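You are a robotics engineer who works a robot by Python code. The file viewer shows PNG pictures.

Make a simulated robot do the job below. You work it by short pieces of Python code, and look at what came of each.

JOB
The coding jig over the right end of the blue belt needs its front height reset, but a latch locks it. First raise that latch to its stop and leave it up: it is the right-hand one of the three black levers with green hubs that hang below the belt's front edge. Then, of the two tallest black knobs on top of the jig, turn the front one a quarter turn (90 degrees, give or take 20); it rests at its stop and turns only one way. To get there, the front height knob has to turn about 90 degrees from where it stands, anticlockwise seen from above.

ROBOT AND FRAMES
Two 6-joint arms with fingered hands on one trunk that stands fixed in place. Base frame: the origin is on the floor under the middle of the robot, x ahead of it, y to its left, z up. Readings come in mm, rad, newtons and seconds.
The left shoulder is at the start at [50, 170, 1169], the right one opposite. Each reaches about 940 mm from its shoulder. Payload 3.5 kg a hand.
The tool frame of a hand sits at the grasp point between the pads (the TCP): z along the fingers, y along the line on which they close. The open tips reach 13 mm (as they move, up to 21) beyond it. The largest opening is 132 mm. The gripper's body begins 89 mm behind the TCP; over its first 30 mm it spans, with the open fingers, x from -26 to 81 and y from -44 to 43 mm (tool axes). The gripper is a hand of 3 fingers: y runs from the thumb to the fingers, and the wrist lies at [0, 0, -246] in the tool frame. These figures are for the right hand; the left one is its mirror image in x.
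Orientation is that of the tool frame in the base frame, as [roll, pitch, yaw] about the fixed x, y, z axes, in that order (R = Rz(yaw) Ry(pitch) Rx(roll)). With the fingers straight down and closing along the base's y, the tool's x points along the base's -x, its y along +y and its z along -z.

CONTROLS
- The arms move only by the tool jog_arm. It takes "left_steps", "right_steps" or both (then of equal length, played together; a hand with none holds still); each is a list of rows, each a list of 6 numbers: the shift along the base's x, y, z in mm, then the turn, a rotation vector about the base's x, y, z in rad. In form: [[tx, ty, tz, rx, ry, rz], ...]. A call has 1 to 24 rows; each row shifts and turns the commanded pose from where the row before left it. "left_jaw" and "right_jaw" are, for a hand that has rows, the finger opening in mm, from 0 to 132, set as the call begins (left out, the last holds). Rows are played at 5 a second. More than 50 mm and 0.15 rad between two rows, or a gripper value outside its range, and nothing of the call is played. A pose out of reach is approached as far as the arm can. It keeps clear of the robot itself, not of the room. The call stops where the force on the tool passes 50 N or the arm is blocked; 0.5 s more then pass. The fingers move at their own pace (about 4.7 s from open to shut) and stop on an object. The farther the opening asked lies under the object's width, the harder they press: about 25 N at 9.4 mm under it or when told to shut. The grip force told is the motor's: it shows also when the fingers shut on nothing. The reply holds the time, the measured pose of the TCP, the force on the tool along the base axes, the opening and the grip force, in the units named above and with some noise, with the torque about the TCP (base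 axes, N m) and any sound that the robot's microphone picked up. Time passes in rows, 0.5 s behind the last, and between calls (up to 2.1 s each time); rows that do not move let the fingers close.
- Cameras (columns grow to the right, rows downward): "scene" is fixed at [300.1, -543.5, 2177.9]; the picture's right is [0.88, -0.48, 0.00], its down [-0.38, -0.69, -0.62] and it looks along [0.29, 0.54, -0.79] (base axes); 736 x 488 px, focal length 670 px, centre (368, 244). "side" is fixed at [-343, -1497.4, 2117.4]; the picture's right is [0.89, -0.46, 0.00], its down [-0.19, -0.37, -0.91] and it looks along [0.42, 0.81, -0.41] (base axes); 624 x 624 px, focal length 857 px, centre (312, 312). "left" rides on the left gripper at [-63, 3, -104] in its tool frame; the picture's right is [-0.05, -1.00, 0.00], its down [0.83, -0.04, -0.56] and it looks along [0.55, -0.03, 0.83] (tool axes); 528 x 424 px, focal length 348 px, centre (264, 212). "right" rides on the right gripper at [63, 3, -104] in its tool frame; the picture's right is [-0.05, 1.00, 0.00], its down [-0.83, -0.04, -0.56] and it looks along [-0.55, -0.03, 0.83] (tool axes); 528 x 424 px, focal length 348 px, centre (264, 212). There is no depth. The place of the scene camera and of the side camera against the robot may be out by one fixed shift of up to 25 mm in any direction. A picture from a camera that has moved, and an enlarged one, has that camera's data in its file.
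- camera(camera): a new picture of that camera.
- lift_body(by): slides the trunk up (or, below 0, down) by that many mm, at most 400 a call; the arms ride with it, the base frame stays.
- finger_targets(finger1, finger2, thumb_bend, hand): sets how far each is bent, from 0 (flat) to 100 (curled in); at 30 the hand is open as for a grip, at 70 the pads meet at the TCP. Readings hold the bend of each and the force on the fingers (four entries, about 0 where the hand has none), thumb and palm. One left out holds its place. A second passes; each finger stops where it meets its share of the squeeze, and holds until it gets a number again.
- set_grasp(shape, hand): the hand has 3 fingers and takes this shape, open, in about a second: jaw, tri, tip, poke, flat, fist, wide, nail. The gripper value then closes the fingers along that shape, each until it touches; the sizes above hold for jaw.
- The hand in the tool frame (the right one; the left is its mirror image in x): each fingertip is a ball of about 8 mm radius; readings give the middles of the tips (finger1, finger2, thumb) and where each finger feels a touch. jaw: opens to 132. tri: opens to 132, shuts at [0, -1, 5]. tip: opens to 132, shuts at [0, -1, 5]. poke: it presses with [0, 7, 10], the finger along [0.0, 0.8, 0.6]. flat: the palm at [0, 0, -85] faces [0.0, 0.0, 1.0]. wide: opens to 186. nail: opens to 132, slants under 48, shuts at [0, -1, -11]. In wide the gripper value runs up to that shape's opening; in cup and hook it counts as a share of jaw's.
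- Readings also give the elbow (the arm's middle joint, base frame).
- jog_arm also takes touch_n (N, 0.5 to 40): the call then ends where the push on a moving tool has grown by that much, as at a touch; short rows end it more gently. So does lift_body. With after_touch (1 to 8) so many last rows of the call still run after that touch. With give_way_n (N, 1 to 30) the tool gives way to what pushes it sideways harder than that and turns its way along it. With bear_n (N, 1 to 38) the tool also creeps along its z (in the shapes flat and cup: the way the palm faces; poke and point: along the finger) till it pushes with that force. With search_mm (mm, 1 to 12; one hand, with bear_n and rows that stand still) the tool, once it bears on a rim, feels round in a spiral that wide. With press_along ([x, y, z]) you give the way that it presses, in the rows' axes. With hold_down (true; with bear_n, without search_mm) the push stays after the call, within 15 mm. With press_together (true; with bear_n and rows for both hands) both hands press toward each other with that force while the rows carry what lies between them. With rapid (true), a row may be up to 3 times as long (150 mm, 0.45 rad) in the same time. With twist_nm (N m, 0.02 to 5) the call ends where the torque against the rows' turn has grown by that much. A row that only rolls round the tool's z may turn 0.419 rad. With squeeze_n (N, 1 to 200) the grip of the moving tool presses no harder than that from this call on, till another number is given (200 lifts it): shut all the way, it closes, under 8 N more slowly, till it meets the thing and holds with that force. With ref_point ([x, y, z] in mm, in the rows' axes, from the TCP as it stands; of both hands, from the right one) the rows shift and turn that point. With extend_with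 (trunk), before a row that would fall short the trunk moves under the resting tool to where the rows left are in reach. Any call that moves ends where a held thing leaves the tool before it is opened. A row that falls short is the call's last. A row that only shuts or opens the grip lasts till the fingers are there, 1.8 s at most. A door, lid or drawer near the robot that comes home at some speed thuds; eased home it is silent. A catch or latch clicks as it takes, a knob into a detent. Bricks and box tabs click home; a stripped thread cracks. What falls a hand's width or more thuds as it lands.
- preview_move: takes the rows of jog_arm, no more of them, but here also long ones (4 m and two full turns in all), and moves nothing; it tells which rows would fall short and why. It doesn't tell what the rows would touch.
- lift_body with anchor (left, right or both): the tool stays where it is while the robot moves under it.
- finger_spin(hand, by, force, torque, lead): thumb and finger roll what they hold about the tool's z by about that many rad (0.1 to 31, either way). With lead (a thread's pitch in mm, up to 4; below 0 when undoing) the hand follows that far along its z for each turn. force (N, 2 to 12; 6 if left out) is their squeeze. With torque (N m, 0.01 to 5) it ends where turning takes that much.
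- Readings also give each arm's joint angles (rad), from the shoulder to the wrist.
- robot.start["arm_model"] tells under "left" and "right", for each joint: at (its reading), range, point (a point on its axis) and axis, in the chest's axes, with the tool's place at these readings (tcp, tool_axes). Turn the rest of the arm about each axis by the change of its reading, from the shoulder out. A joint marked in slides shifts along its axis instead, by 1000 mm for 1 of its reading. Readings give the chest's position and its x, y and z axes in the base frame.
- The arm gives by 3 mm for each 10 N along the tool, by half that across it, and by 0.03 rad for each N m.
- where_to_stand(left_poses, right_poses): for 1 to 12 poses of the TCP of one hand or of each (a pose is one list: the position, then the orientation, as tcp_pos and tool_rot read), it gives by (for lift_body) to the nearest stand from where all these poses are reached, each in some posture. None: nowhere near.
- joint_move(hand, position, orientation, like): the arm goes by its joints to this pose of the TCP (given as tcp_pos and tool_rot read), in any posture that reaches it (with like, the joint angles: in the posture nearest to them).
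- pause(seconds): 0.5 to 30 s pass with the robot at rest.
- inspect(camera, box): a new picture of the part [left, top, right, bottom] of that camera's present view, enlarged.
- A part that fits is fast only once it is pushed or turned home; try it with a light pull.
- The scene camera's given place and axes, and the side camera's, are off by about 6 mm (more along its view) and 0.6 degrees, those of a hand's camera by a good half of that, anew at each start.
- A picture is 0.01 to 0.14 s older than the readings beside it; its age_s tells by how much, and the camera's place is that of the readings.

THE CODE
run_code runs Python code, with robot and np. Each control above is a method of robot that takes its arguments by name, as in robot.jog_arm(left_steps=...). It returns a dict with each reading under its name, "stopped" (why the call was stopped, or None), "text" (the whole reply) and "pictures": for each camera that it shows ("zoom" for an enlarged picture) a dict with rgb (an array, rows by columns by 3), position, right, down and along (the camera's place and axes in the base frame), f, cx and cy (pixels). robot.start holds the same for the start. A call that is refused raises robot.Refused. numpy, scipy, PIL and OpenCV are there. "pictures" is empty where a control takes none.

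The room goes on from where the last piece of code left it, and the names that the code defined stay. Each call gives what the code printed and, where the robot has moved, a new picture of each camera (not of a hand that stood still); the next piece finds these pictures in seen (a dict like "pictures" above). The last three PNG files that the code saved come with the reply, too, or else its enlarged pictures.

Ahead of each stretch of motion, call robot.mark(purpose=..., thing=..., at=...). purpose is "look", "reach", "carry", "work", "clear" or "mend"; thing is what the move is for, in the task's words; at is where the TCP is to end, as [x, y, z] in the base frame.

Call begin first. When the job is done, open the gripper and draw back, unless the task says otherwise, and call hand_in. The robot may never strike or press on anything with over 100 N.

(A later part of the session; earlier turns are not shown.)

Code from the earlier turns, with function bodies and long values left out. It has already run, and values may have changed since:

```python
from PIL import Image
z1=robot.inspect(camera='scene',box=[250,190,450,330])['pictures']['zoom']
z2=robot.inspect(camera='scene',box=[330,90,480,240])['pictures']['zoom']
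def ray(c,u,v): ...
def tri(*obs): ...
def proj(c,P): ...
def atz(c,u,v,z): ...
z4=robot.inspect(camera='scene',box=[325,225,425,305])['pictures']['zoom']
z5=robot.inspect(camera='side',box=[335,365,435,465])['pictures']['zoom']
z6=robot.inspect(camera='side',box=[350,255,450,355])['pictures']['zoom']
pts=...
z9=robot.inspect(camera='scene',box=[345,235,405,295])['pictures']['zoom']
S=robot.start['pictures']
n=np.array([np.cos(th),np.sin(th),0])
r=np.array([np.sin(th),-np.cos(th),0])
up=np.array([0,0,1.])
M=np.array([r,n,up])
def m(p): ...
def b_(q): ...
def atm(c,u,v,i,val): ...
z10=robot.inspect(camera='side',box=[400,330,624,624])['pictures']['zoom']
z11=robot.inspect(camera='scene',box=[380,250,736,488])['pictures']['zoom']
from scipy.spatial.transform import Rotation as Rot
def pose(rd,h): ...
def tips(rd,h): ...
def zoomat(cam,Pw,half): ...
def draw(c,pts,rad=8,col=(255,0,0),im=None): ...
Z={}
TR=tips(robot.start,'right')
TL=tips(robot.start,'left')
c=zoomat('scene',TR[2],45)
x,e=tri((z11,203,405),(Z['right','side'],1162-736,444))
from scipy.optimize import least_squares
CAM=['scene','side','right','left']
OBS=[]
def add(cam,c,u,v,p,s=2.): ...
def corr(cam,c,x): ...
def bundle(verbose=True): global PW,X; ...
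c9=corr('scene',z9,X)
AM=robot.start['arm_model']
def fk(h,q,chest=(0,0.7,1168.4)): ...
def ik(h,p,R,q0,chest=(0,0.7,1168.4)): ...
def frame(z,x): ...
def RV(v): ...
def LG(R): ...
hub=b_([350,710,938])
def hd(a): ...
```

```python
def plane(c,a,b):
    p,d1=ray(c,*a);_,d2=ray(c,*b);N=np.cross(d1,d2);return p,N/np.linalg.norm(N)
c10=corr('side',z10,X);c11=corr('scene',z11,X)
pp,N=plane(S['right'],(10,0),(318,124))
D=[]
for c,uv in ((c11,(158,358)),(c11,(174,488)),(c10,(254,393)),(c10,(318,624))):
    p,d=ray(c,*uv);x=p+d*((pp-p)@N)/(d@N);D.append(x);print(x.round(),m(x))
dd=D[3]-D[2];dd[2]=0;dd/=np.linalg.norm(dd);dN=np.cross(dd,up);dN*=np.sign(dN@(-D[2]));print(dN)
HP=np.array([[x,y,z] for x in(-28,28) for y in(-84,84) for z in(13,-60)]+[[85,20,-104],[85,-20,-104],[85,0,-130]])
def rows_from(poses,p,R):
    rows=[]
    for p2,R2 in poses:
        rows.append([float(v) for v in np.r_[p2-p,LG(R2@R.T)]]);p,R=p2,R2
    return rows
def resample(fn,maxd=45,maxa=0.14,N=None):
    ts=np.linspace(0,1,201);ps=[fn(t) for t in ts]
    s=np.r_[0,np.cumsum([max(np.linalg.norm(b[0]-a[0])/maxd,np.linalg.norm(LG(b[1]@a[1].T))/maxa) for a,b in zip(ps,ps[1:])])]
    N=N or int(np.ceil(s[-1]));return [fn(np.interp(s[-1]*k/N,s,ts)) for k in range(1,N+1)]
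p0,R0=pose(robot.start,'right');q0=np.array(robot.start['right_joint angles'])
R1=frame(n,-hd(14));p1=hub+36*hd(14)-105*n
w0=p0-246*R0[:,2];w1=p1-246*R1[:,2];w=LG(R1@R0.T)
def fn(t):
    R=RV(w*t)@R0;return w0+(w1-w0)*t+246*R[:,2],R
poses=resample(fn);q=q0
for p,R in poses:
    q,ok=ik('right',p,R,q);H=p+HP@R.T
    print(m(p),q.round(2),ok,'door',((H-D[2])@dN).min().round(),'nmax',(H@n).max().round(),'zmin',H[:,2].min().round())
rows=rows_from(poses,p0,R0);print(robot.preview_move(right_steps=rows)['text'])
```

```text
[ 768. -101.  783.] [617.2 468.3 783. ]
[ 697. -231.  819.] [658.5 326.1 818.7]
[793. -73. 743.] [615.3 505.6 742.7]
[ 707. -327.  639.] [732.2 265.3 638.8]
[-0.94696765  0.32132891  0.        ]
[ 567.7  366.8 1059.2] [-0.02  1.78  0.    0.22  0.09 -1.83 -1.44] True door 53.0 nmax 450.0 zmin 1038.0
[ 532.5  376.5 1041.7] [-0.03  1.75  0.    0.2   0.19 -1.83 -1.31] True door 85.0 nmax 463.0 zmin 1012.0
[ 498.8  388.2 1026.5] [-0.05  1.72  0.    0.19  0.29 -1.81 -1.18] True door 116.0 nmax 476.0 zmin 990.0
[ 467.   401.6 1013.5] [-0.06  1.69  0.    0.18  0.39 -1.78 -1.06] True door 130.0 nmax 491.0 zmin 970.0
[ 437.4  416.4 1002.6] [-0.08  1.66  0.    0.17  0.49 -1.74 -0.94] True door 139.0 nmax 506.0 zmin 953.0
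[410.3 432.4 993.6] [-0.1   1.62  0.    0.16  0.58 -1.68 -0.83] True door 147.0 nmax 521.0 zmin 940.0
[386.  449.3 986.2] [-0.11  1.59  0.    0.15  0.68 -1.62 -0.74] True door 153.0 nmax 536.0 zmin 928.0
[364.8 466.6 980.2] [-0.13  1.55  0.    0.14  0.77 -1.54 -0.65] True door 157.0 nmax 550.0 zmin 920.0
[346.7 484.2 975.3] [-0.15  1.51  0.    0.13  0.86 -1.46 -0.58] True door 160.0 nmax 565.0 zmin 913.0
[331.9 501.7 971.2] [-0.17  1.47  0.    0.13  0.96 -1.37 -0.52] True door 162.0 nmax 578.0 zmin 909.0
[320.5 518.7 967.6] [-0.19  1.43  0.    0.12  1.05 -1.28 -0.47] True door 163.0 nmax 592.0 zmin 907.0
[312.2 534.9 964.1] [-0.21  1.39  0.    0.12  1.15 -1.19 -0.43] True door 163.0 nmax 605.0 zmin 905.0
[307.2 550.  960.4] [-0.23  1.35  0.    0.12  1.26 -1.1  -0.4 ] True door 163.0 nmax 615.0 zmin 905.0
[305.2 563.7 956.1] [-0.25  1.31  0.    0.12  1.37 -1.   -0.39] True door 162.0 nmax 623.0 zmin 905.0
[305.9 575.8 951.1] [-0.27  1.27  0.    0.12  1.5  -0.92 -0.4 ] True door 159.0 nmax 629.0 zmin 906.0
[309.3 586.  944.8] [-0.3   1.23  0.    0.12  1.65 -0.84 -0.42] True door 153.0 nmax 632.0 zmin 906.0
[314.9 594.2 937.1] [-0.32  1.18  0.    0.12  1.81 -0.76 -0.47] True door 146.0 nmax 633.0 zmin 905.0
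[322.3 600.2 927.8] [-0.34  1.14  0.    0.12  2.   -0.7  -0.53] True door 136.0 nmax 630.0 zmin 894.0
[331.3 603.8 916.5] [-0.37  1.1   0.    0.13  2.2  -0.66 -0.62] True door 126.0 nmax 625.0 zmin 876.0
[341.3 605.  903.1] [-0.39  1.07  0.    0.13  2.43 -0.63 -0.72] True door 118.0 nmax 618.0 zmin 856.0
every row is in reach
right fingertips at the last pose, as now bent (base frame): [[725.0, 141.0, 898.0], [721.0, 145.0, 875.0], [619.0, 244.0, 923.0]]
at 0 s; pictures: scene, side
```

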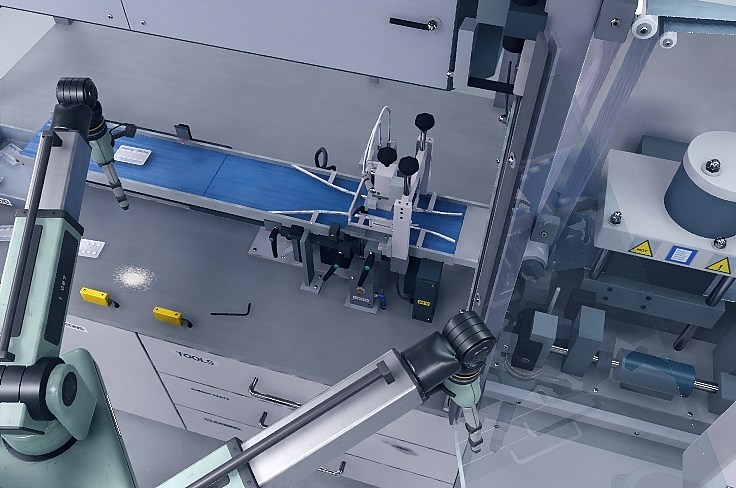

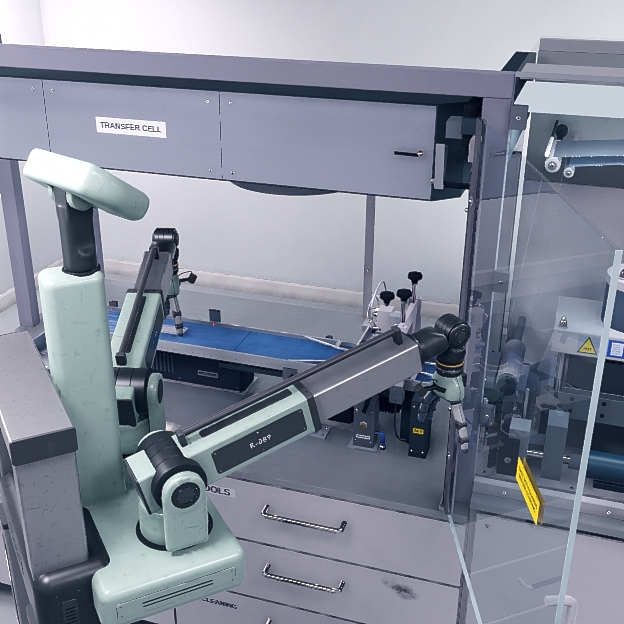

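```python
c1=corr('scene',z1,X);print('post foot',atm(c1,212,334,2,752),atm(c1,228,337,2,752))
L=170
def path(p0,R0,p1,R1,L=0):
    w0=p0-L*R0[:,2];w1=p1-L*R1[:,2];w=LG(R1@R0.T)
    def fn(t):
        R=RV(w*t)@R0;return w0+(w1-w0)*t+L*R[:,2],R
    return fn
poses=resample(path(p0,R0,p1,R1,190));q=q0;oks=[];dm=[]
for p,R in poses:
    q,ok=ik('right',p,R,q);H=np.vstack([p+HP@R.T,p-246*R[:,2]]);oks.append(ok);dm.append(((H-D[2])@dN).min().round())
print(all(oks),dm)
def show(rd,h):
    p,R=pose(rd,h)
    print('stopped',rd['stopped'],'t',rd['time_s'],'m',m(p),'F(m)',m(rd[h+'_contact_force']),'T(m)',(M@np.array(rd[h+'_torque'])).round(2),'w',rd[h+'_width'],'ff',rd[h+'_finger forces'])
if all(oks) and min(dm)>45:
    robot.mark(purpose='reach',thing='latch lever',at=[float(v) for v in p1])
    ra=robot.jog_arm(right_steps=rows_from(poses,p0,R0),right_jaw=44)
    CR=(p1,R1);print(ra['text']);show(ra,'right')
```

```text
post foot [175.4 742.9 752. ] [187.6 743.7 752. ]
True [np.float64(48.0), np.float64(75.0), np.float64(96.0), np.float64(104.0), np.float64(113.0), np.float64(122.0), np.float64(127.0), np.float64(131.0), np.float64(133.0), np.float64(135.0), np.float64(137.0), np.float64(139.0), np.float64(140.0), np.float64(141.0), np.float64(142.0), np.float64(138.0), np.float64(135.0), np.float64(128.0), np.float64(122.0), np.float64(118.0)]
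time_s: 5.4
left_tcp_pos: [316.6, 639.4, 1083.6]
left_tool_rot: [3.141, 0.0, 3.141]
left_contact_force: [0.0, 0.1, -0.3]
left_torque: [-0.01, -0.03, -0.03]
left_width: 131.7
left_finger_force: 0.0
left_shape: jaw
left_bend: [30.0, 30.0, 30.0]
left_finger forces: [0.0, 0.0, 0.0, 0.0, 0.1, 0.0]
left_fingertips: [[-11.6, 73.5, 4.9], [11.7, 74.6, 5.2], [-0.6, -74.9, 3.4]]
left_joint angles: [1.054, 1.862, 0.0, 0.143, 0.0, -1.862, 0.517]
left_elbow: [270.1, 554.3, 1298.3]
right_tcp_pos: [667.9, 189.5, 904.3]
right_tool_rot: [-1.569, -1.327, -0.779]
right_contact_force: [-0.2, 0.5, -0.7]
right_torque: [0.0, 0.02, 0.0]
right_width: 43.4
right_finger_force: 0.1
right_shape: jaw
right_bend: [57.0, 57.0, 57.0]
right_finger forces: [0.0, 0.0, 0.0, 0.0, 0.0, 0.0]
right_fingertips: [[12.1, 28.4, 4.2], [-12.1, 29.1, 5.1], [0.6, -30.5, 4.5]]
right_joint angles: [-0.393, 1.07, 0.0, 0.129, 2.417, -0.634, -0.707]
right_elbow: [413.4, -18.5, 952.6]
right joints allow a turn about the tool's z of: [3.665, -2.269]
trunk travel left (down, up): [-654.0, 56.0]
chest position: [-0.3, 1.0, 1168.4]
chest axes: [[1.0, 0.0, 0.0001], [0.0, 1.0, -0.0008], [-0.0001, 0.0008, 1.0]]
stopped None t 5.4 m [341.4 604.5 904.3] F(m) [-0.5  0.2 -0.7] T(m) [-0.01  0.01  0.  ] w 43.4 ff [0.0, 0.0, 0.0, 0.0, 0.0, 0.0]
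at 5 s; pictures: scene, right, side
```

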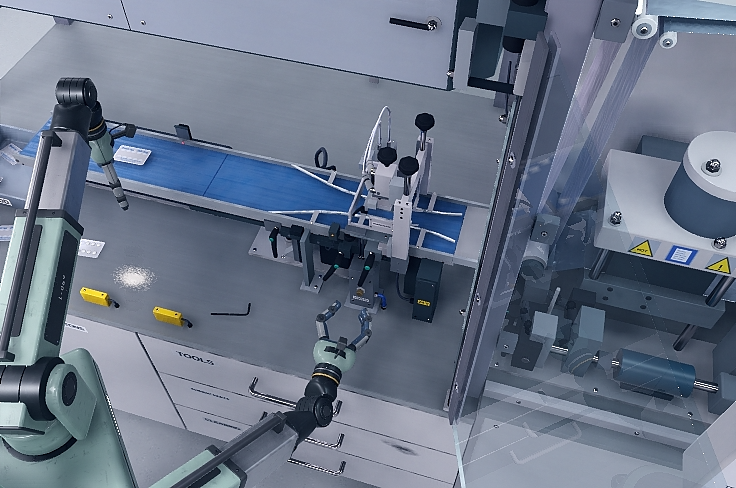

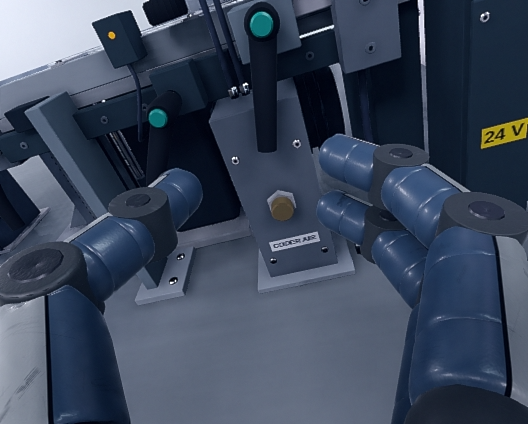

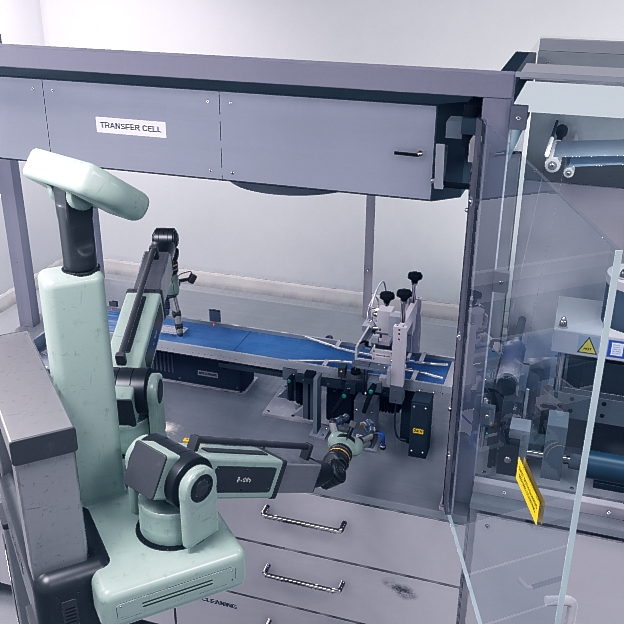

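```python
h1=robot.inspect(camera='right',box=[130,0,400,280])['pictures']['zoom']
s1=robot.inspect(camera='side',box=[315,360,415,460])['pictures']['zoom']
t1=robot.inspect(camera='scene',box=[305,245,405,335])['pictures']['zoom']
T1=tips(ra,'right')
for nm,cam,c in (('h1','right',h1),('s1','side',s1),('t1','scene',t1)):
    cc=corr(cam,c,X);im=draw(cc,T1);im=draw(cc,PW.values(),rad=1,col=(0,255,0),im=im);Image.fromarray(im).save(nm+'.png')
    print(nm,c['rgb'].shape,[proj(cc,t).round() for t in T1])
```

```text
h1 (424, 528, 3) [array([390., 235.]), array([384., 324.]), array([135., 291.])]
s1 (624, 624, 3) [array([335., 391.]), array([322., 435.]), array([199., 361.])]
t1 (488, 736, 3) [array([416., 374.]), array([405., 400.]), array([276., 335.])]
at 5 s; pictures: h1.png, s1.png, t1.png
```

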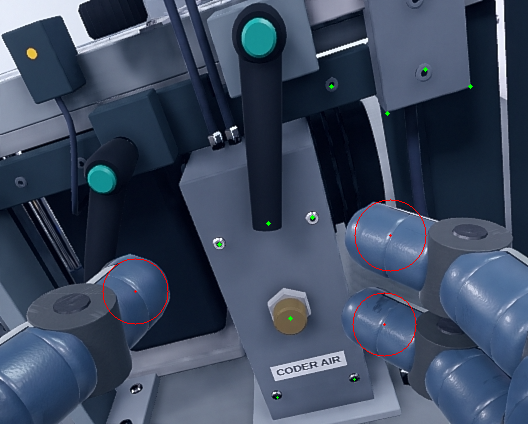

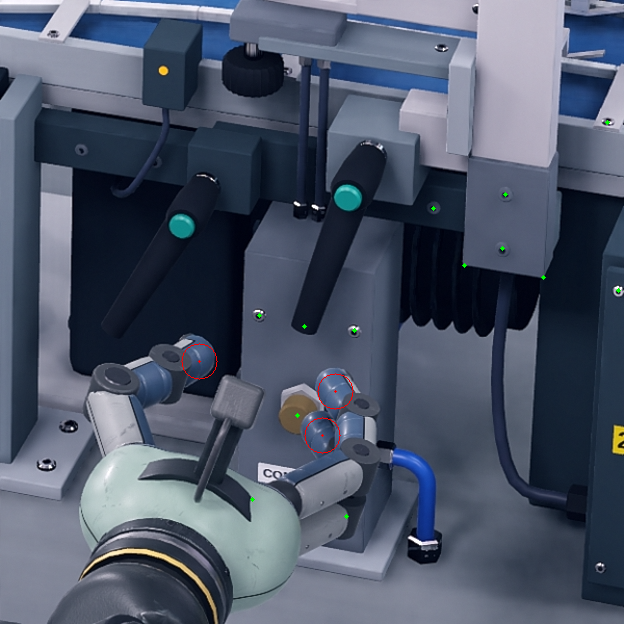

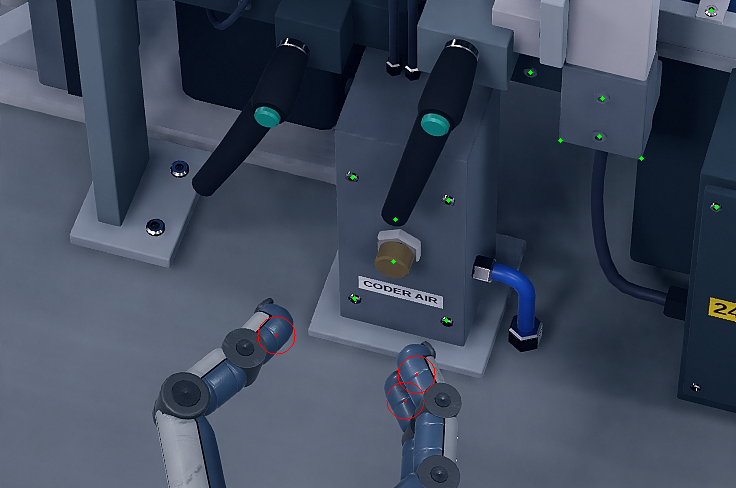

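```python
for k,uv in {'air screw TL':(219,243),'air screw TR':(311,217),'air BL':(276,395),'air BR':(354,377),'brass':(290,319),'rail screw':(331,84),'post screw2':(424,72)}.items(): add('right',h1,*uv,k,1.5)
new={'green':((259,38),(346,198),(434,127)),'mgreen':((101,179),(180,226),(266,118)),'led':((32,53),(163,70),None),
'tipend':((267,227),(304,329),(394,217)),'mtip':(None,(112,331),(202,187)),'base':(None,(373,153),(462,50)),'blockBR':((316,72),(415,203),(506,88)),'blockTL':((208,14),(327,128),(417,27)),
'foot1':((137,389),(68,426),(179,168))}
for k,(a,b,c) in new.items():
    if a: add('right',h1,*a,k,1.5)
    if b: add('side',s1,*b,k,1.5)
    if c: add('scene',t1,*c,k,1.5)
add('scene',t1,277,323,T1[2],3);add('scene',t1,417,362,T1[0],3)
add('side',s1,199,356,T1[2],3);add('side',s1,335,387,T1[0],3);add('side',s1,321,431,T1[1],3)
bundle()
```

```text
[22.497 15.31   2.383 -0.458 -1.103  5.283 -0.006  0.001  0.003  1.477 -0.799 -1.077 -0.009 -0.002 -0.002  0.268  1.772 -5.356 -0.003  0.002 -0.     0.
 -0.    -0.    -0.    -0.     0.   ]
air screw TL [725.1 291.8 870.3] [310.2 717.5 870.3] [1.3 1.9 1.8]
air screw TR [756.  261.  870.5] [353.8 717.3 870.5] [1.4 1.8 1.8]
air BL [724.8 292.7 772.6] [309.3 717.8 772.6] [1.6 2.5 2.7]
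air BR [756.  261.6 772.8] [353.3 717.8 772.8] [1.7 2.2 2.5]
post screw1 [815.6 234.9 937.9] [414.5 740.7 937.9] [1.6 2.2 2.4]
post screw2 [815.5 234.9 910.3] [414.4 740.6 910.3] [1.4 1.6 1.5]
rail screw [805.4 277.3 912.3] [377.4 763.6 912.3] [1.4 1.7 1.6]
24 TL [838.9 178.  913.2] [471.1 716.6 913.2] [1.6 2.1 2.4]
brass [733.2 269.4 827.5] [331.7 707.2 827.5] [1.5 2.1 2.2]
tip [727.1 255.2 883.8] [337.3 692.8 883.8] [1.4 2.2 2.4]
strap screw [871.7 240.9 957. ] [450.2 784.3 957. ] [1.8 2.3 2.5]
post BL [805.  249.3 897. ] [396.8 743.4 897. ] [1.6 2.3 2.5]
post BR [830.3 223.8 897.6] [432.8 743.1 897.6] [1.7 2.2 2.5]
kf [ 844.6  262.2 1222.4] [ 415.9  780.5 1222.4] [2.6 3.8 3.1]
kr [ 942.8  359.9 1218.7] [ 416.9  919.  1218.7] [3.3 4.6 3.6]
km [ 839.3  337.6 1186.8] [ 359.1  830.4 1186.8] [2.7 4.1 3.3]
green [743.6 250.2 946.5] [352.6 700.9 946.5] [1.1 1.5 1.4]
mgreen [693.2 308.  916. ] [276.  706.5 916. ] [1.  1.7 1.5]
led [711.6 359.6 964.9] [252.9 756.2 964.9] [1.4 2.3 1.5]
tipend [728.2 257.9 880.7] [336.2 695.5 880.7] [1.2 1.7 1.7]
mtip [668.4 325.3 859.3] [246.3 701.4 859.3] [1.3 2.1 2.1]
base [773.1 278.5 947.6] [353.6 741.8 947.6] [1.4 2.  2. ]
blockBR [789.1 268.8 922.5] [371.8 746.1 922.5] [1.2 1.6 1.5]
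blockTL [758.6 292.3 956.9] [333.6 741.4 956.9] [1.1 1.6 1.4]
foot1 [690.4 406.8 756.7] [204.6 774.7 756.7] [1.5 2.6 2.4]
res scene [650.05810161 213.36166613 912.24654337] [-0.   1.8]
at 5 s; pictures: none, as the robot has not moved
```

```python
hub=b_([352.8,696,946.8]);RAD=42
def lev(a): return hub+RAD*hd(a),frame(n,-hd(a))
p2,R2=lev(14.2)
fn=path(*CR,p2,R2);poses=[fn(t) for t in (.25,.55,.78,.92,1)]
robot.mark(purpose='reach',thing='latch lever',at=[float(v) for v in p2])
rb=robot.jog_arm(right_steps=rows_from(poses,*CR));CR=(p2,R2);show(rb,'right')
if rb['stopped'] is None and np.linalg.norm(rb['right_contact_force'])<3:
    rb=robot.jog_arm(right_steps=[[0]*6],right_jaw=0,squeeze_n=18);show(rb,'right');print(rb['right_fingertips'])
    print('\n'.join(l for l in rb['text'].split('\n') if not l.startswith('left')))
t2=robot.inspect(camera='scene',box=[315,225,415,315])['pictures']['zoom']
```

```text
stopped None t 6.9 m [343.7 695.2 907.6] F(m) [-1.  -0.7  0.3] T(m) [-0.   -0.01  0.01] w 43.4 ff [0.0, 0.1, 0.0, 0.1, 0.0, 0.0]
stopped None t 9.0 m [343.9 695.7 907.4] F(m) [ 0.2  0.6 -0.7] T(m) [-0.   -0.01  0.  ] w 10.8 ff [8.6, 7.5, 0.1, 0.0, 15.1, 0.1]
[[12.1, 14.5, 4.5], [-11.6, 12.0, 5.3], [-0.6, -11.7, 3.6]]
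time_s: 9.0
right_tcp_pos: [733.8, 252.6, 907.4]
right_tool_rot: [-1.566, -1.328, -0.78]
right_contact_force: [0.6, 0.3, -0.7]
right_mean force: [0.35, -0.18, 0.12]
right_torque: [-0.01, -0.01, 0.0]
right_width: 10.8
right_finger_force: 18.0
right_shape: jaw
right_bend: [67.0, 68.0, 67.0]
right_finger forces: [8.6, 7.5, 0.1, 0.0, 15.1, 0.1]
right_fingertips: [[12.1, 14.5, 4.5], [-11.6, 12.0, 5.3], [-0.6, -11.7, 3.6]]
right_touch: [[11.0, 8.8, 6.1], [-10.6, 6.9, 4.1], [1.7, -4.4, 4.3]]
right_joint angles: [-0.45, 1.138, 0.0, 0.204, 2.436, -0.546, -0.698]
right_elbow: [480.2, 42.4, 950.8]
right joints allow a turn about the tool's z of: [3.665, -2.269]
trunk travel left (down, up): [-654.0, 56.0]
chest position: [-0.5, 1.6, 1168.0]
chest axes: [[1.0, 0.0, -0.0001], [0.0, 1.0, -0.0009], [0.0001, 0.0009, 1.0]]
at 9 s; pictures: scene, right, side, 027_zoom.png
```

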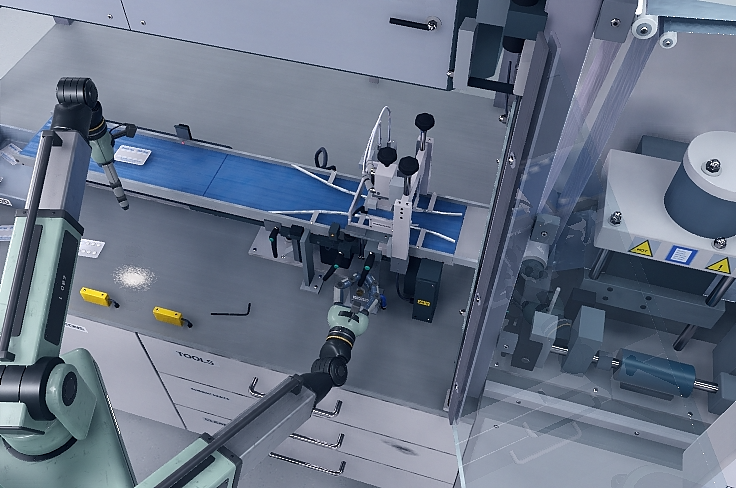

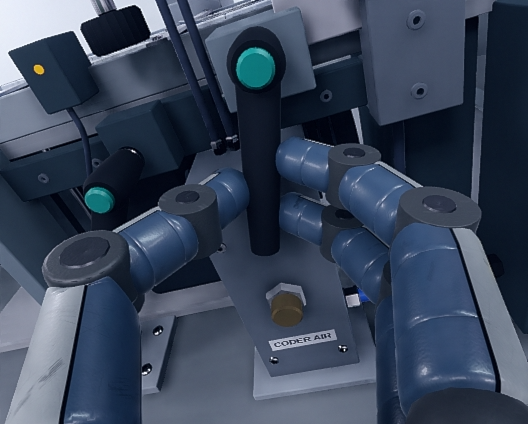

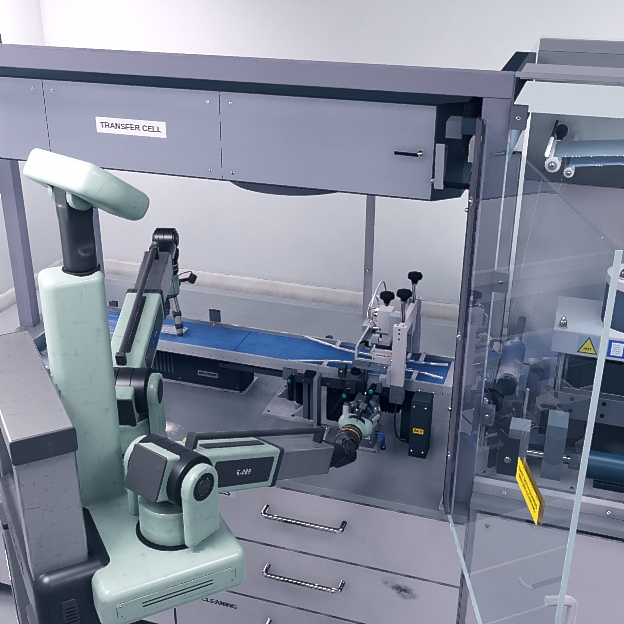

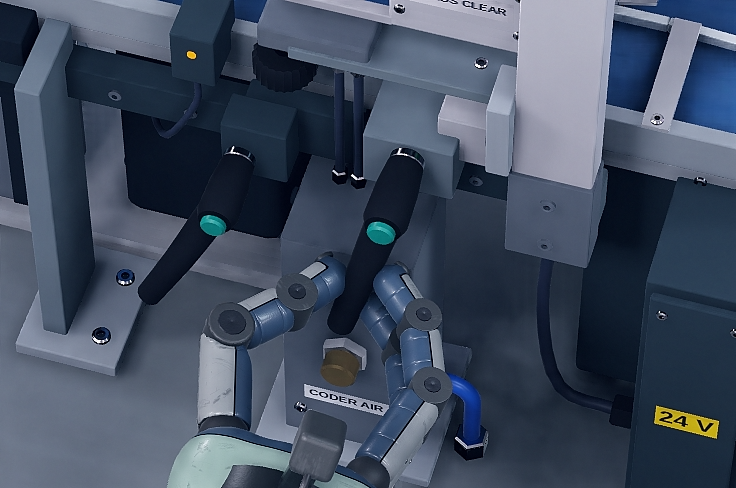

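```python
def brief(rd,h): print('\n'.join(l for l in rd['text'].split('\n') if not l.startswith(('left' if h=='right' else 'right','chest','trunk'))))
def levang(rd):
    p,R=pose(rd,'right');d=-R[:,0];return np.degrees(np.arctan2(-d@r,-d[2]))
A=14.2
poses=[lev(A+a) for a in (2,5,9,14,19,24,30)]
robot.mark(purpose='work',thing='latch lever',at=[float(v) for v in lev(90)[0]])
rc=robot.jog_arm(right_steps=rows_from(poses,*CR),touch_n=8);brief(rc,'right');show(rc,'right');print(levang(rc))
t2=robot.inspect(camera='scene',box=[315,225,415,315])['pictures']['zoom']
```

```text
time_s: 10.6
right_tcp_pos: [732.1, 253.1, 907.6]
right_tool_rot: [-1.559, -1.177, -0.799]
right_contact_force: [1.6, -1.3, 0.5]
right_torque: [-0.08, -0.13, 0.01]
right_width: 10.4
right_finger_force: 17.9
right_shape: jaw
right_bend: [67.0, 65.0, 68.0]
right_finger forces: [8.0, 11.3, 0.1, 0.0, 16.7, 0.0]
right_fingertips: [[12.1, 14.5, 4.5], [-12.2, 15.4, 5.5], [0.4, -10.4, 2.7]]
right_touch: [[10.3, 8.2, 5.9], [-12.8, 9.6, 4.2], [1.4, -4.5, 4.4]]
right_joint angles: [-0.457, 1.138, 0.0, 0.202, 2.468, -0.541, -0.576]
right_elbow: [477.5, 39.5, 950.2]
right joints allow a turn about the tool's z of: [3.491, -2.443]
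stopped in row 5 (right hand): the force on the tool changed by as much as was asked; the commanded pose now lies on the row's line, as far along as the tool got
stopped stopped in row 5 (right hand): the force on the tool changed by as much as was asked; the commanded pose now lies on the row's line, as far along as the tool got t 10.6 m [342.3 694.9 907.6] F(m) [2.1 0.2 0.5] T(m) [ 0.03 -0.15  0.01] w 10.4 ff [8.0, 11.3, 0.1, 0.0, 16.7, 0.0]
22.559265389613405
at 11 s; pictures: scene, right, side, 030_zoom.png
```

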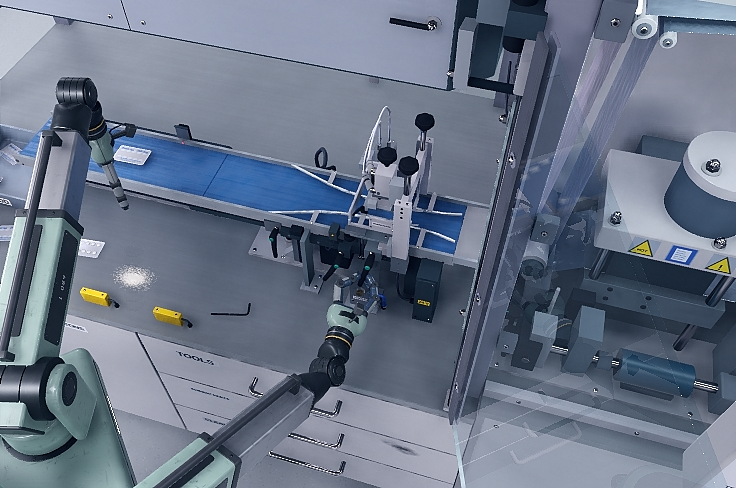

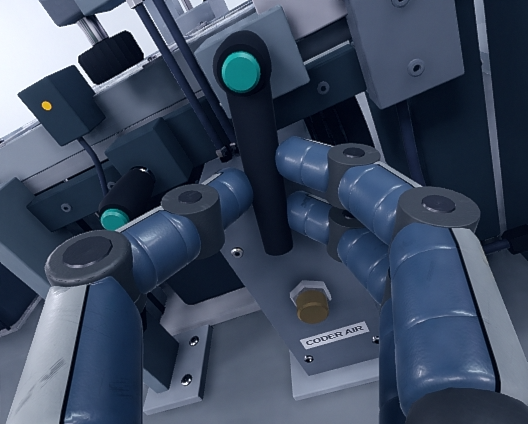

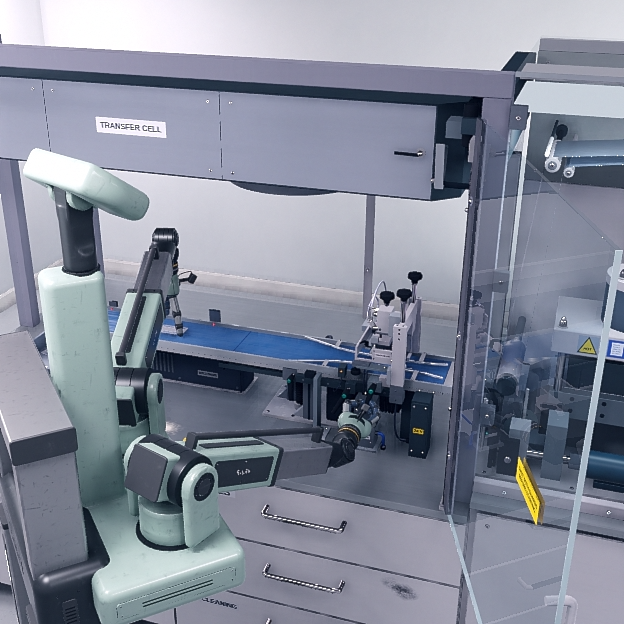

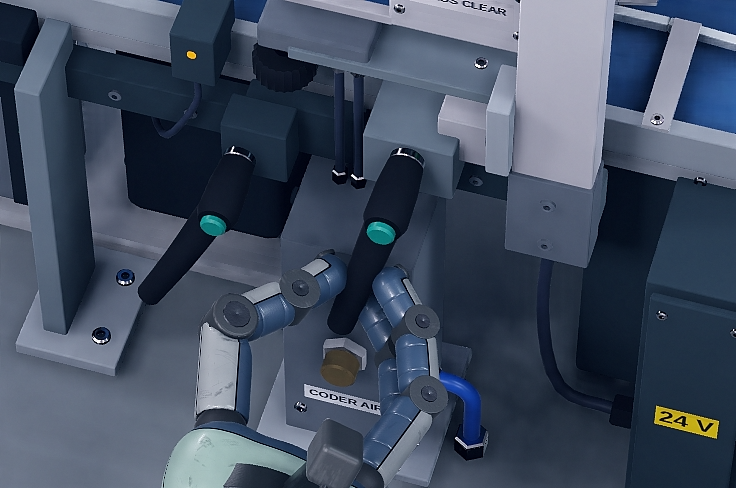

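```python
cc=corr('right',seen['right'],X);print(atm(cc,240,73,1,701))
hub=b_([353.8,695.5,947.5]);RAD=41.5
poses=[lev(a) for a in (17,12,8,4,0,-5,-10,-15)]
robot.mark(purpose='work',thing='latch lever',at=[float(v) for v in lev(-76)[0]])
rc=robot.jog_arm(right_steps=rows_from(poses,*pose(rc,'right')),touch_n=10);brief(rc,'right');show(rc,'right');print(levang(rc))
t2=robot.inspect(camera='scene',box=[315,225,415,315])['pictures']['zoom']
```

```text
[353.2 701.  946.4]
time_s: 12.7
right_tcp_pos: [746.7, 239.7, 908.5]
right_tool_rot: [1.6, -1.316, 2.34]
right_contact_force: [-3.8, -1.1, -0.7]
right_torque: [0.01, -0.01, 0.02]
right_width: 10.7
right_finger_force: 18.3
right_shape: jaw
right_bend: [67.0, 69.0, 67.0]
right_finger forces: [7.2, 7.4, 0.0, 0.1, 17.3, 0.0]
right_fingertips: [[11.5, 13.8, 5.1], [-12.7, 8.8, 4.2], [0.3, -14.6, 3.7]]
right_touch: [[10.7, 6.8, 6.6], [-11.0, 3.8, 4.7], [0.7, -8.0, 4.8]]
right_joint angles: [-0.417, 1.145, 0.0, 0.209, 2.367, -0.557, -1.136]
right_elbow: [491.3, 25.4, 954.2]
right joints allow a turn about the tool's z of: [4.189, -1.745]
stopped None t 12.7 m [362.2 695.6 908.5] F(m) [-1.9 -3.5 -0.7] T(m) [ 0.01 -0.    0.02] w 10.7 ff [7.2, 7.4, 0.0, 0.1, 17.3, 0.0]
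-14.595545105631867
at 13 s; pictures: scene, right, side, 033_zoom.png
```

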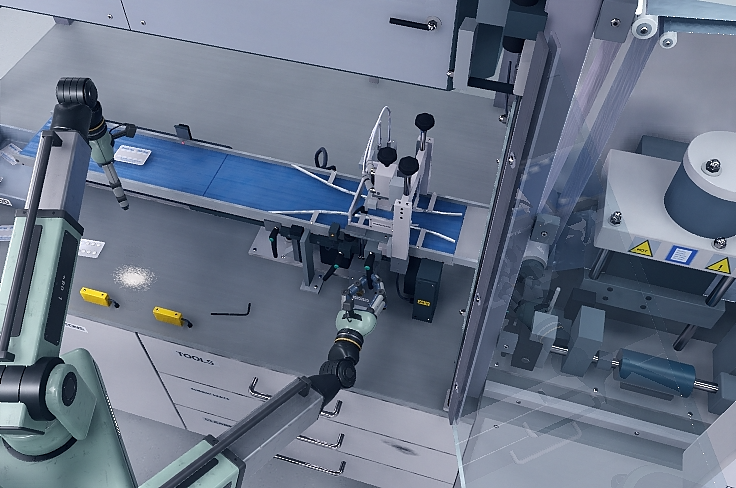

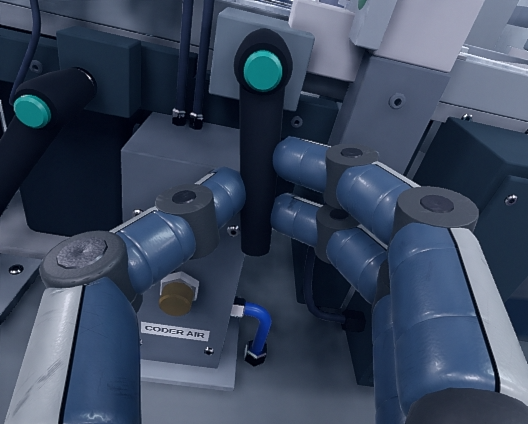

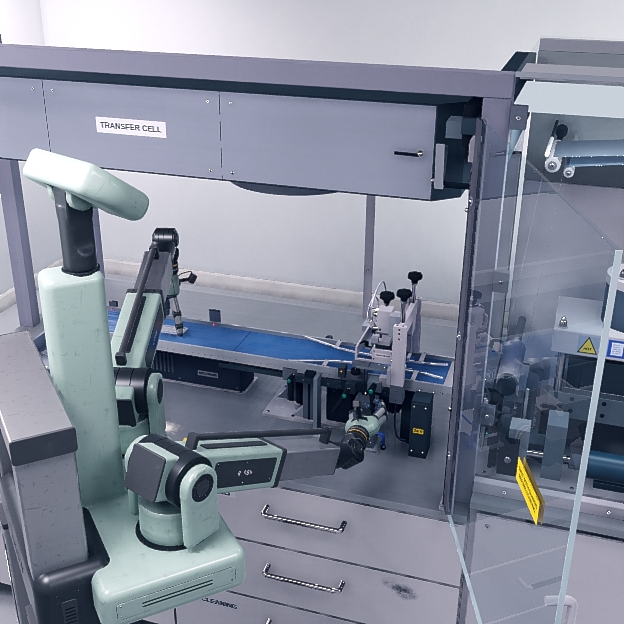

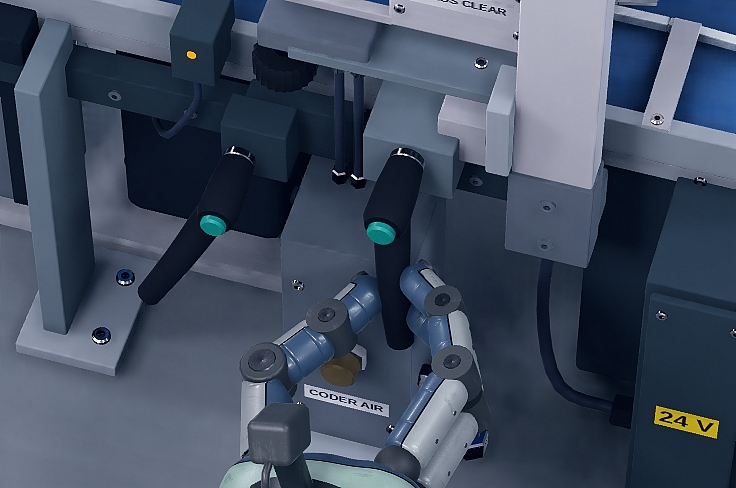

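```python
CR=lev(-15);hub=b_([353.8,695.0,947.0])
poses=[lev(a) for a in np.arange(-20,-111,-5)]
rc=robot.jog_arm(right_steps=rows_from(poses,*CR),touch_n=8);brief(rc,'right');show(rc,'right');print(levang(rc))
t2=robot.inspect(camera='scene',box=[315,225,415,315])['pictures']['zoom']
s2=robot.inspect(camera='side',box=[330,350,430,450])['pictures']['zoom']
```

```text
time_s: 15.7
right_tcp_pos: [763.8, 220.1, 926.2]
right_tool_rot: [1.575, -0.443, 2.358]
right_contact_force: [-1.9, 0.9, -1.3]
right_torque: [0.04, -0.01, -0.03]
right_width: 10.3
right_finger_force: 18.3
right_shape: jaw
right_bend: [68.0, 70.0, 67.0]
right_finger forces: [8.7, 5.0, 0.0, 0.0, 16.4, 0.0]
right_fingertips: [[11.8, 12.1, 6.0], [-11.7, 9.0, 3.9], [0.3, -14.6, 3.7]]
right_touch: [[11.0, 7.8, 7.1], [-10.4, 5.3, 4.5], [0.6, -8.1, 4.9]]
right_joint angles: [-0.377, 1.178, 0.0, 0.209, 2.288, -0.557, -1.927]
right_elbow: [503.8, 11.6, 965.9]
right joints allow a turn about the tool's z of: [4.887, -1.047]
stopped in row 12 (right hand): the force on the tool changed by as much as was asked; the commanded pose now lies on the row's line, as far along as the tool got
stopped stopped in row 12 (right hand): the force on the tool changed by as much as was asked; the commanded pose now lies on the row's line, as far along as the tool got t 15.7 m [388.1 693.7 926.2] F(m) [-2.  -0.7 -1.3] T(m) [ 0.04  0.02 -0.03] w 10.3 ff [8.7, 5.0, 0.0, 0.0, 16.4, 0.0]
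-64.61783911218761
at 16 s; pictures: scene, right, side, 036_zoom.png, 037_zoom.png
```

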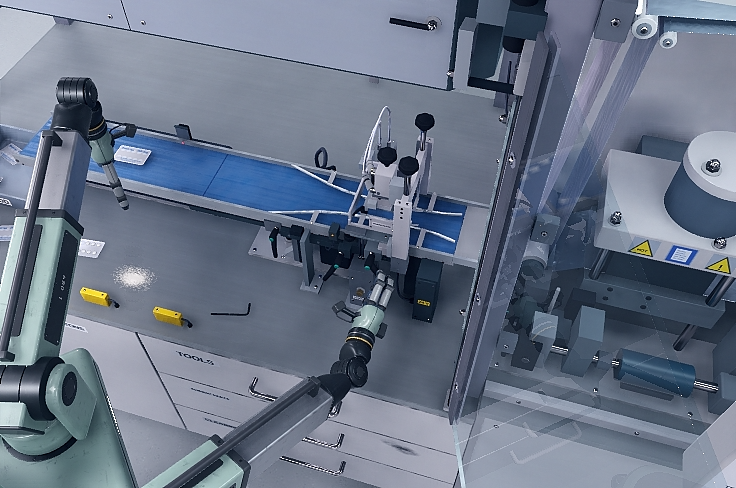

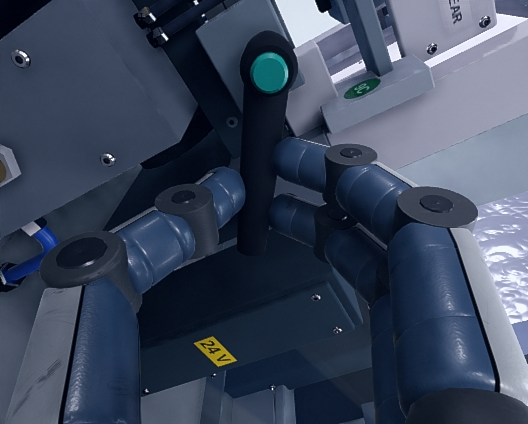

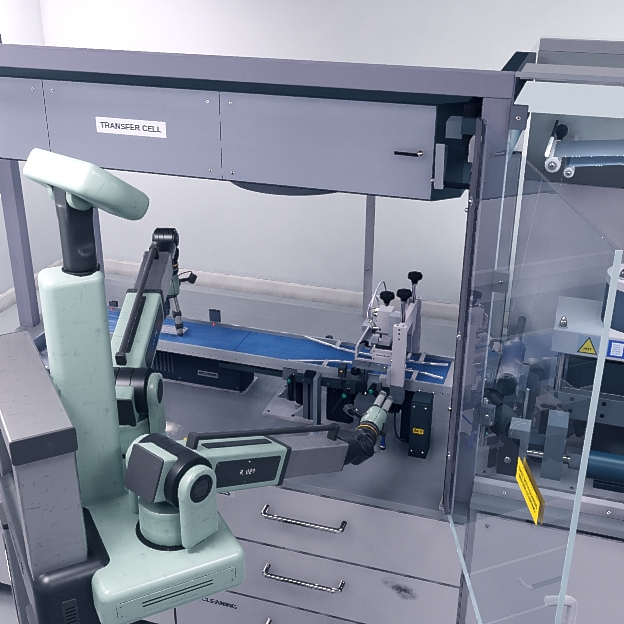

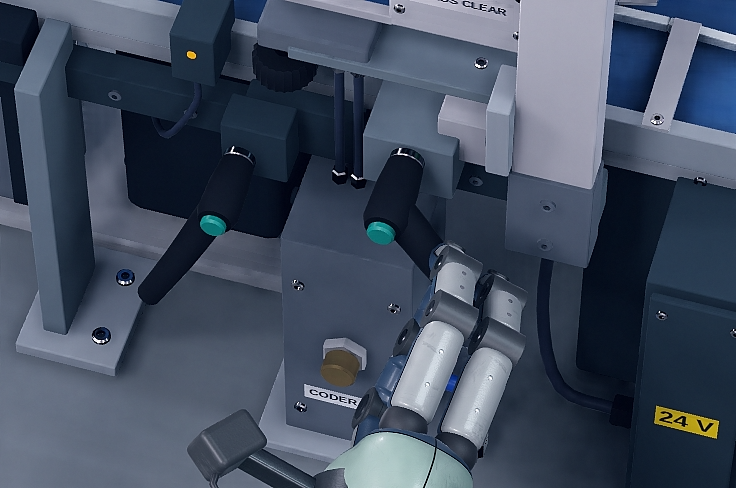

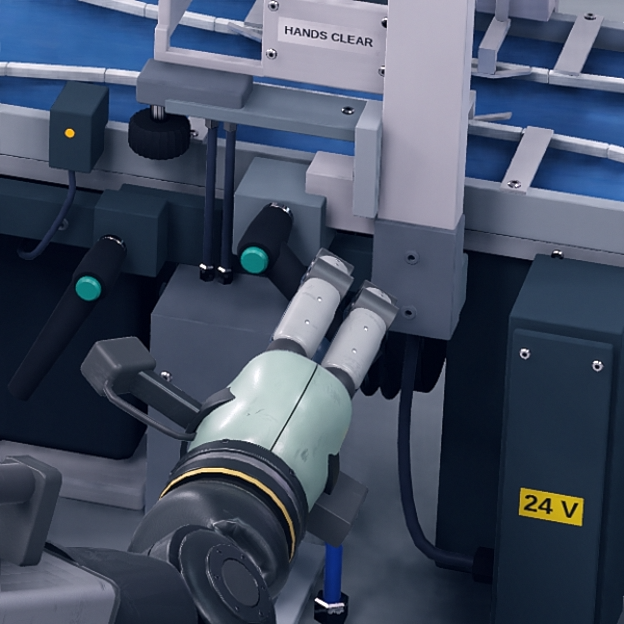

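```python
cc=corr('right',seen['right'],X)
g=atm(cc,269,74,1,701);t=atm(cc,252,248,1,695.5);print(g,t,np.degrees(np.arctan2(t[0]-g[0],g[2]-t[2])),np.linalg.norm((t-g)[[0,2]]))
before=(t2,s2)
poses=[lev(a) for a in (-66,-69,-72,-75,-78)]
rd_=robot.jog_arm(right_steps=rows_from(poses,*pose(rc,'right')),touch_n=12);brief(rd_,'right');show(rd_,'right');print(levang(rd_))
t2=robot.inspect(camera='scene',box=[315,225,415,315])['pictures']['zoom']
```

```text
[354.4 701.  945.9] [410.7 695.5 908.1] 56.12246228981672 67.81246198155615
time_s: 17.0
right_tcp_pos: [763.7, 220.0, 926.5]
right_tool_rot: [1.579, -0.396, 2.361]
right_contact_force: [-2.5, 0.9, -2.5]
right_torque: [0.09, 0.02, 0.05]
right_width: 10.6
right_finger_force: 18.0
right_shape: jaw
right_bend: [68.0, 70.0, 66.0]
right_finger forces: [9.4, 3.6, 0.0, 0.0, 16.8, 0.0]
right_fingertips: [[11.4, 13.0, 5.1], [-11.7, 9.0, 3.9], [0.3, -14.6, 3.7]]
right_touch: [[12.1, 7.3, 7.3], [-9.6, 3.4, 4.2], [-0.2, -8.2, 4.5]]
right_joint angles: [-0.375, 1.18, 0.0, 0.209, 2.267, -0.56, -1.957]
right_elbow: [506.7, 8.3, 967.3]
right joints allow a turn about the tool's z of: [4.887, -1.047]
stopped in row 4 (right hand): the force on the tool changed by as much as was asked; the commanded pose now lies on the row's line, as far along as the tool got
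stopped stopped in row 4 (right hand): the force on the tool changed by as much as was asked; the commanded pose now lies on the row's line, as far along as the tool got t 17.0 m [388.1 693.6 926.5] F(m) [-2.4 -1.1 -2.5] T(m) [0.05 0.08 0.05] w 10.6 ff [9.4, 3.6, 0.0, 0.0, 16.8, 0.0]
-67.31086942353306
at 17 s; pictures: scene, side, 040_zoom.png
```

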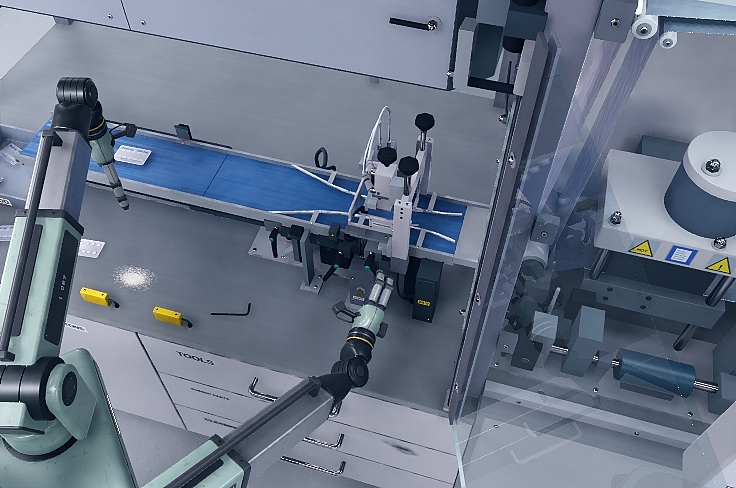

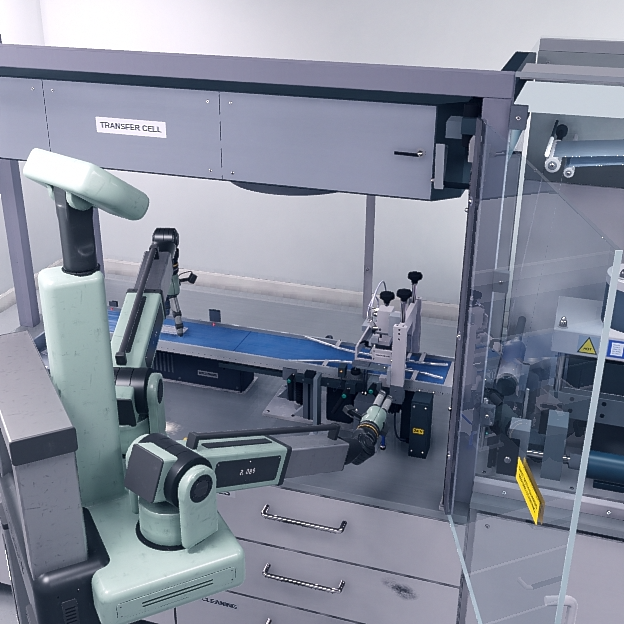

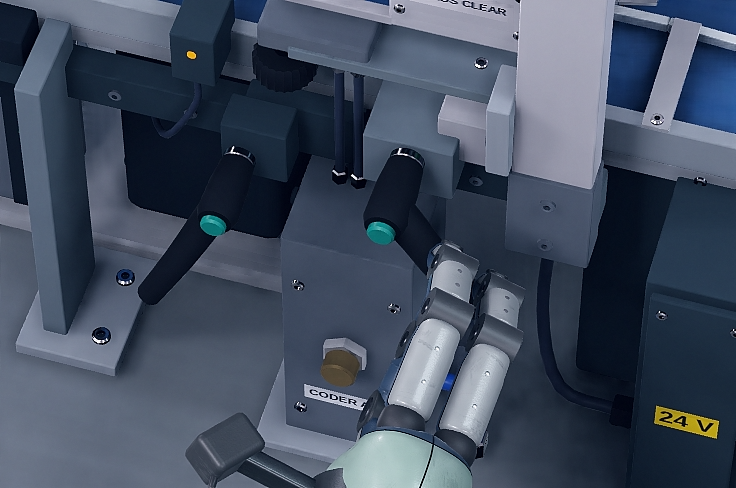

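```python
p,R=pose(rd_,'right')
robot.mark(purpose='clear',thing='latch lever',at=[float(v) for v in p-120*n])
re=robot.jog_arm(right_steps=[[0]*6],right_jaw=42);show(re,'right')
re=robot.jog_arm(right_steps=[[float(v) for v in np.r_[-d*n,0,0,0]] for d in (12,28,35,30,15)],right_jaw=70);show(re,'right')
t2=robot.inspect(camera='scene',box=[315,225,415,315])['pictures']['zoom']
cc=corr('scene',t2,X)
Image.fromarray(draw(cc,[PW['green'],b_([353,695.5,946.5])+68*hd(-56)],rad=1)).save('lev.png')
k1=robot.inspect(camera='scene',box=[372,135,432,195])['pictures']['zoom']
k2=robot.inspect(camera='side',box=[365,265,435,335])['pictures']['zoom']
def gam(im,g=0.5): return (255*(im/255.)**g).astype(np.uint8)
Image.fromarray(gam(k1['rgb'])).save('k1.png');Image.fromarray(gam(k2['rgb'])).save('k2.png')
```

```text
stopped None t 18.3 m [389.5 695.1 928.2] F(m) [-0.1 -0.1 -0.1] T(m) [-0.01  0.04  0.01] w 43.2 ff [0.0, 0.1, 0.0, 0.0, 0.1, 0.0]
stopped None t 19.9 m [389.7 576.7 927.4] F(m) [ 0.1  0.3 -0.4] T(m) [-0.01 -0.01 -0.03] w 68.7 ff [0.0, 0.1, 0.0, 0.1, 0.0, 0.1]
at 20 s; pictures: scene, right, side, lev.png, k1.png, k2.png
```

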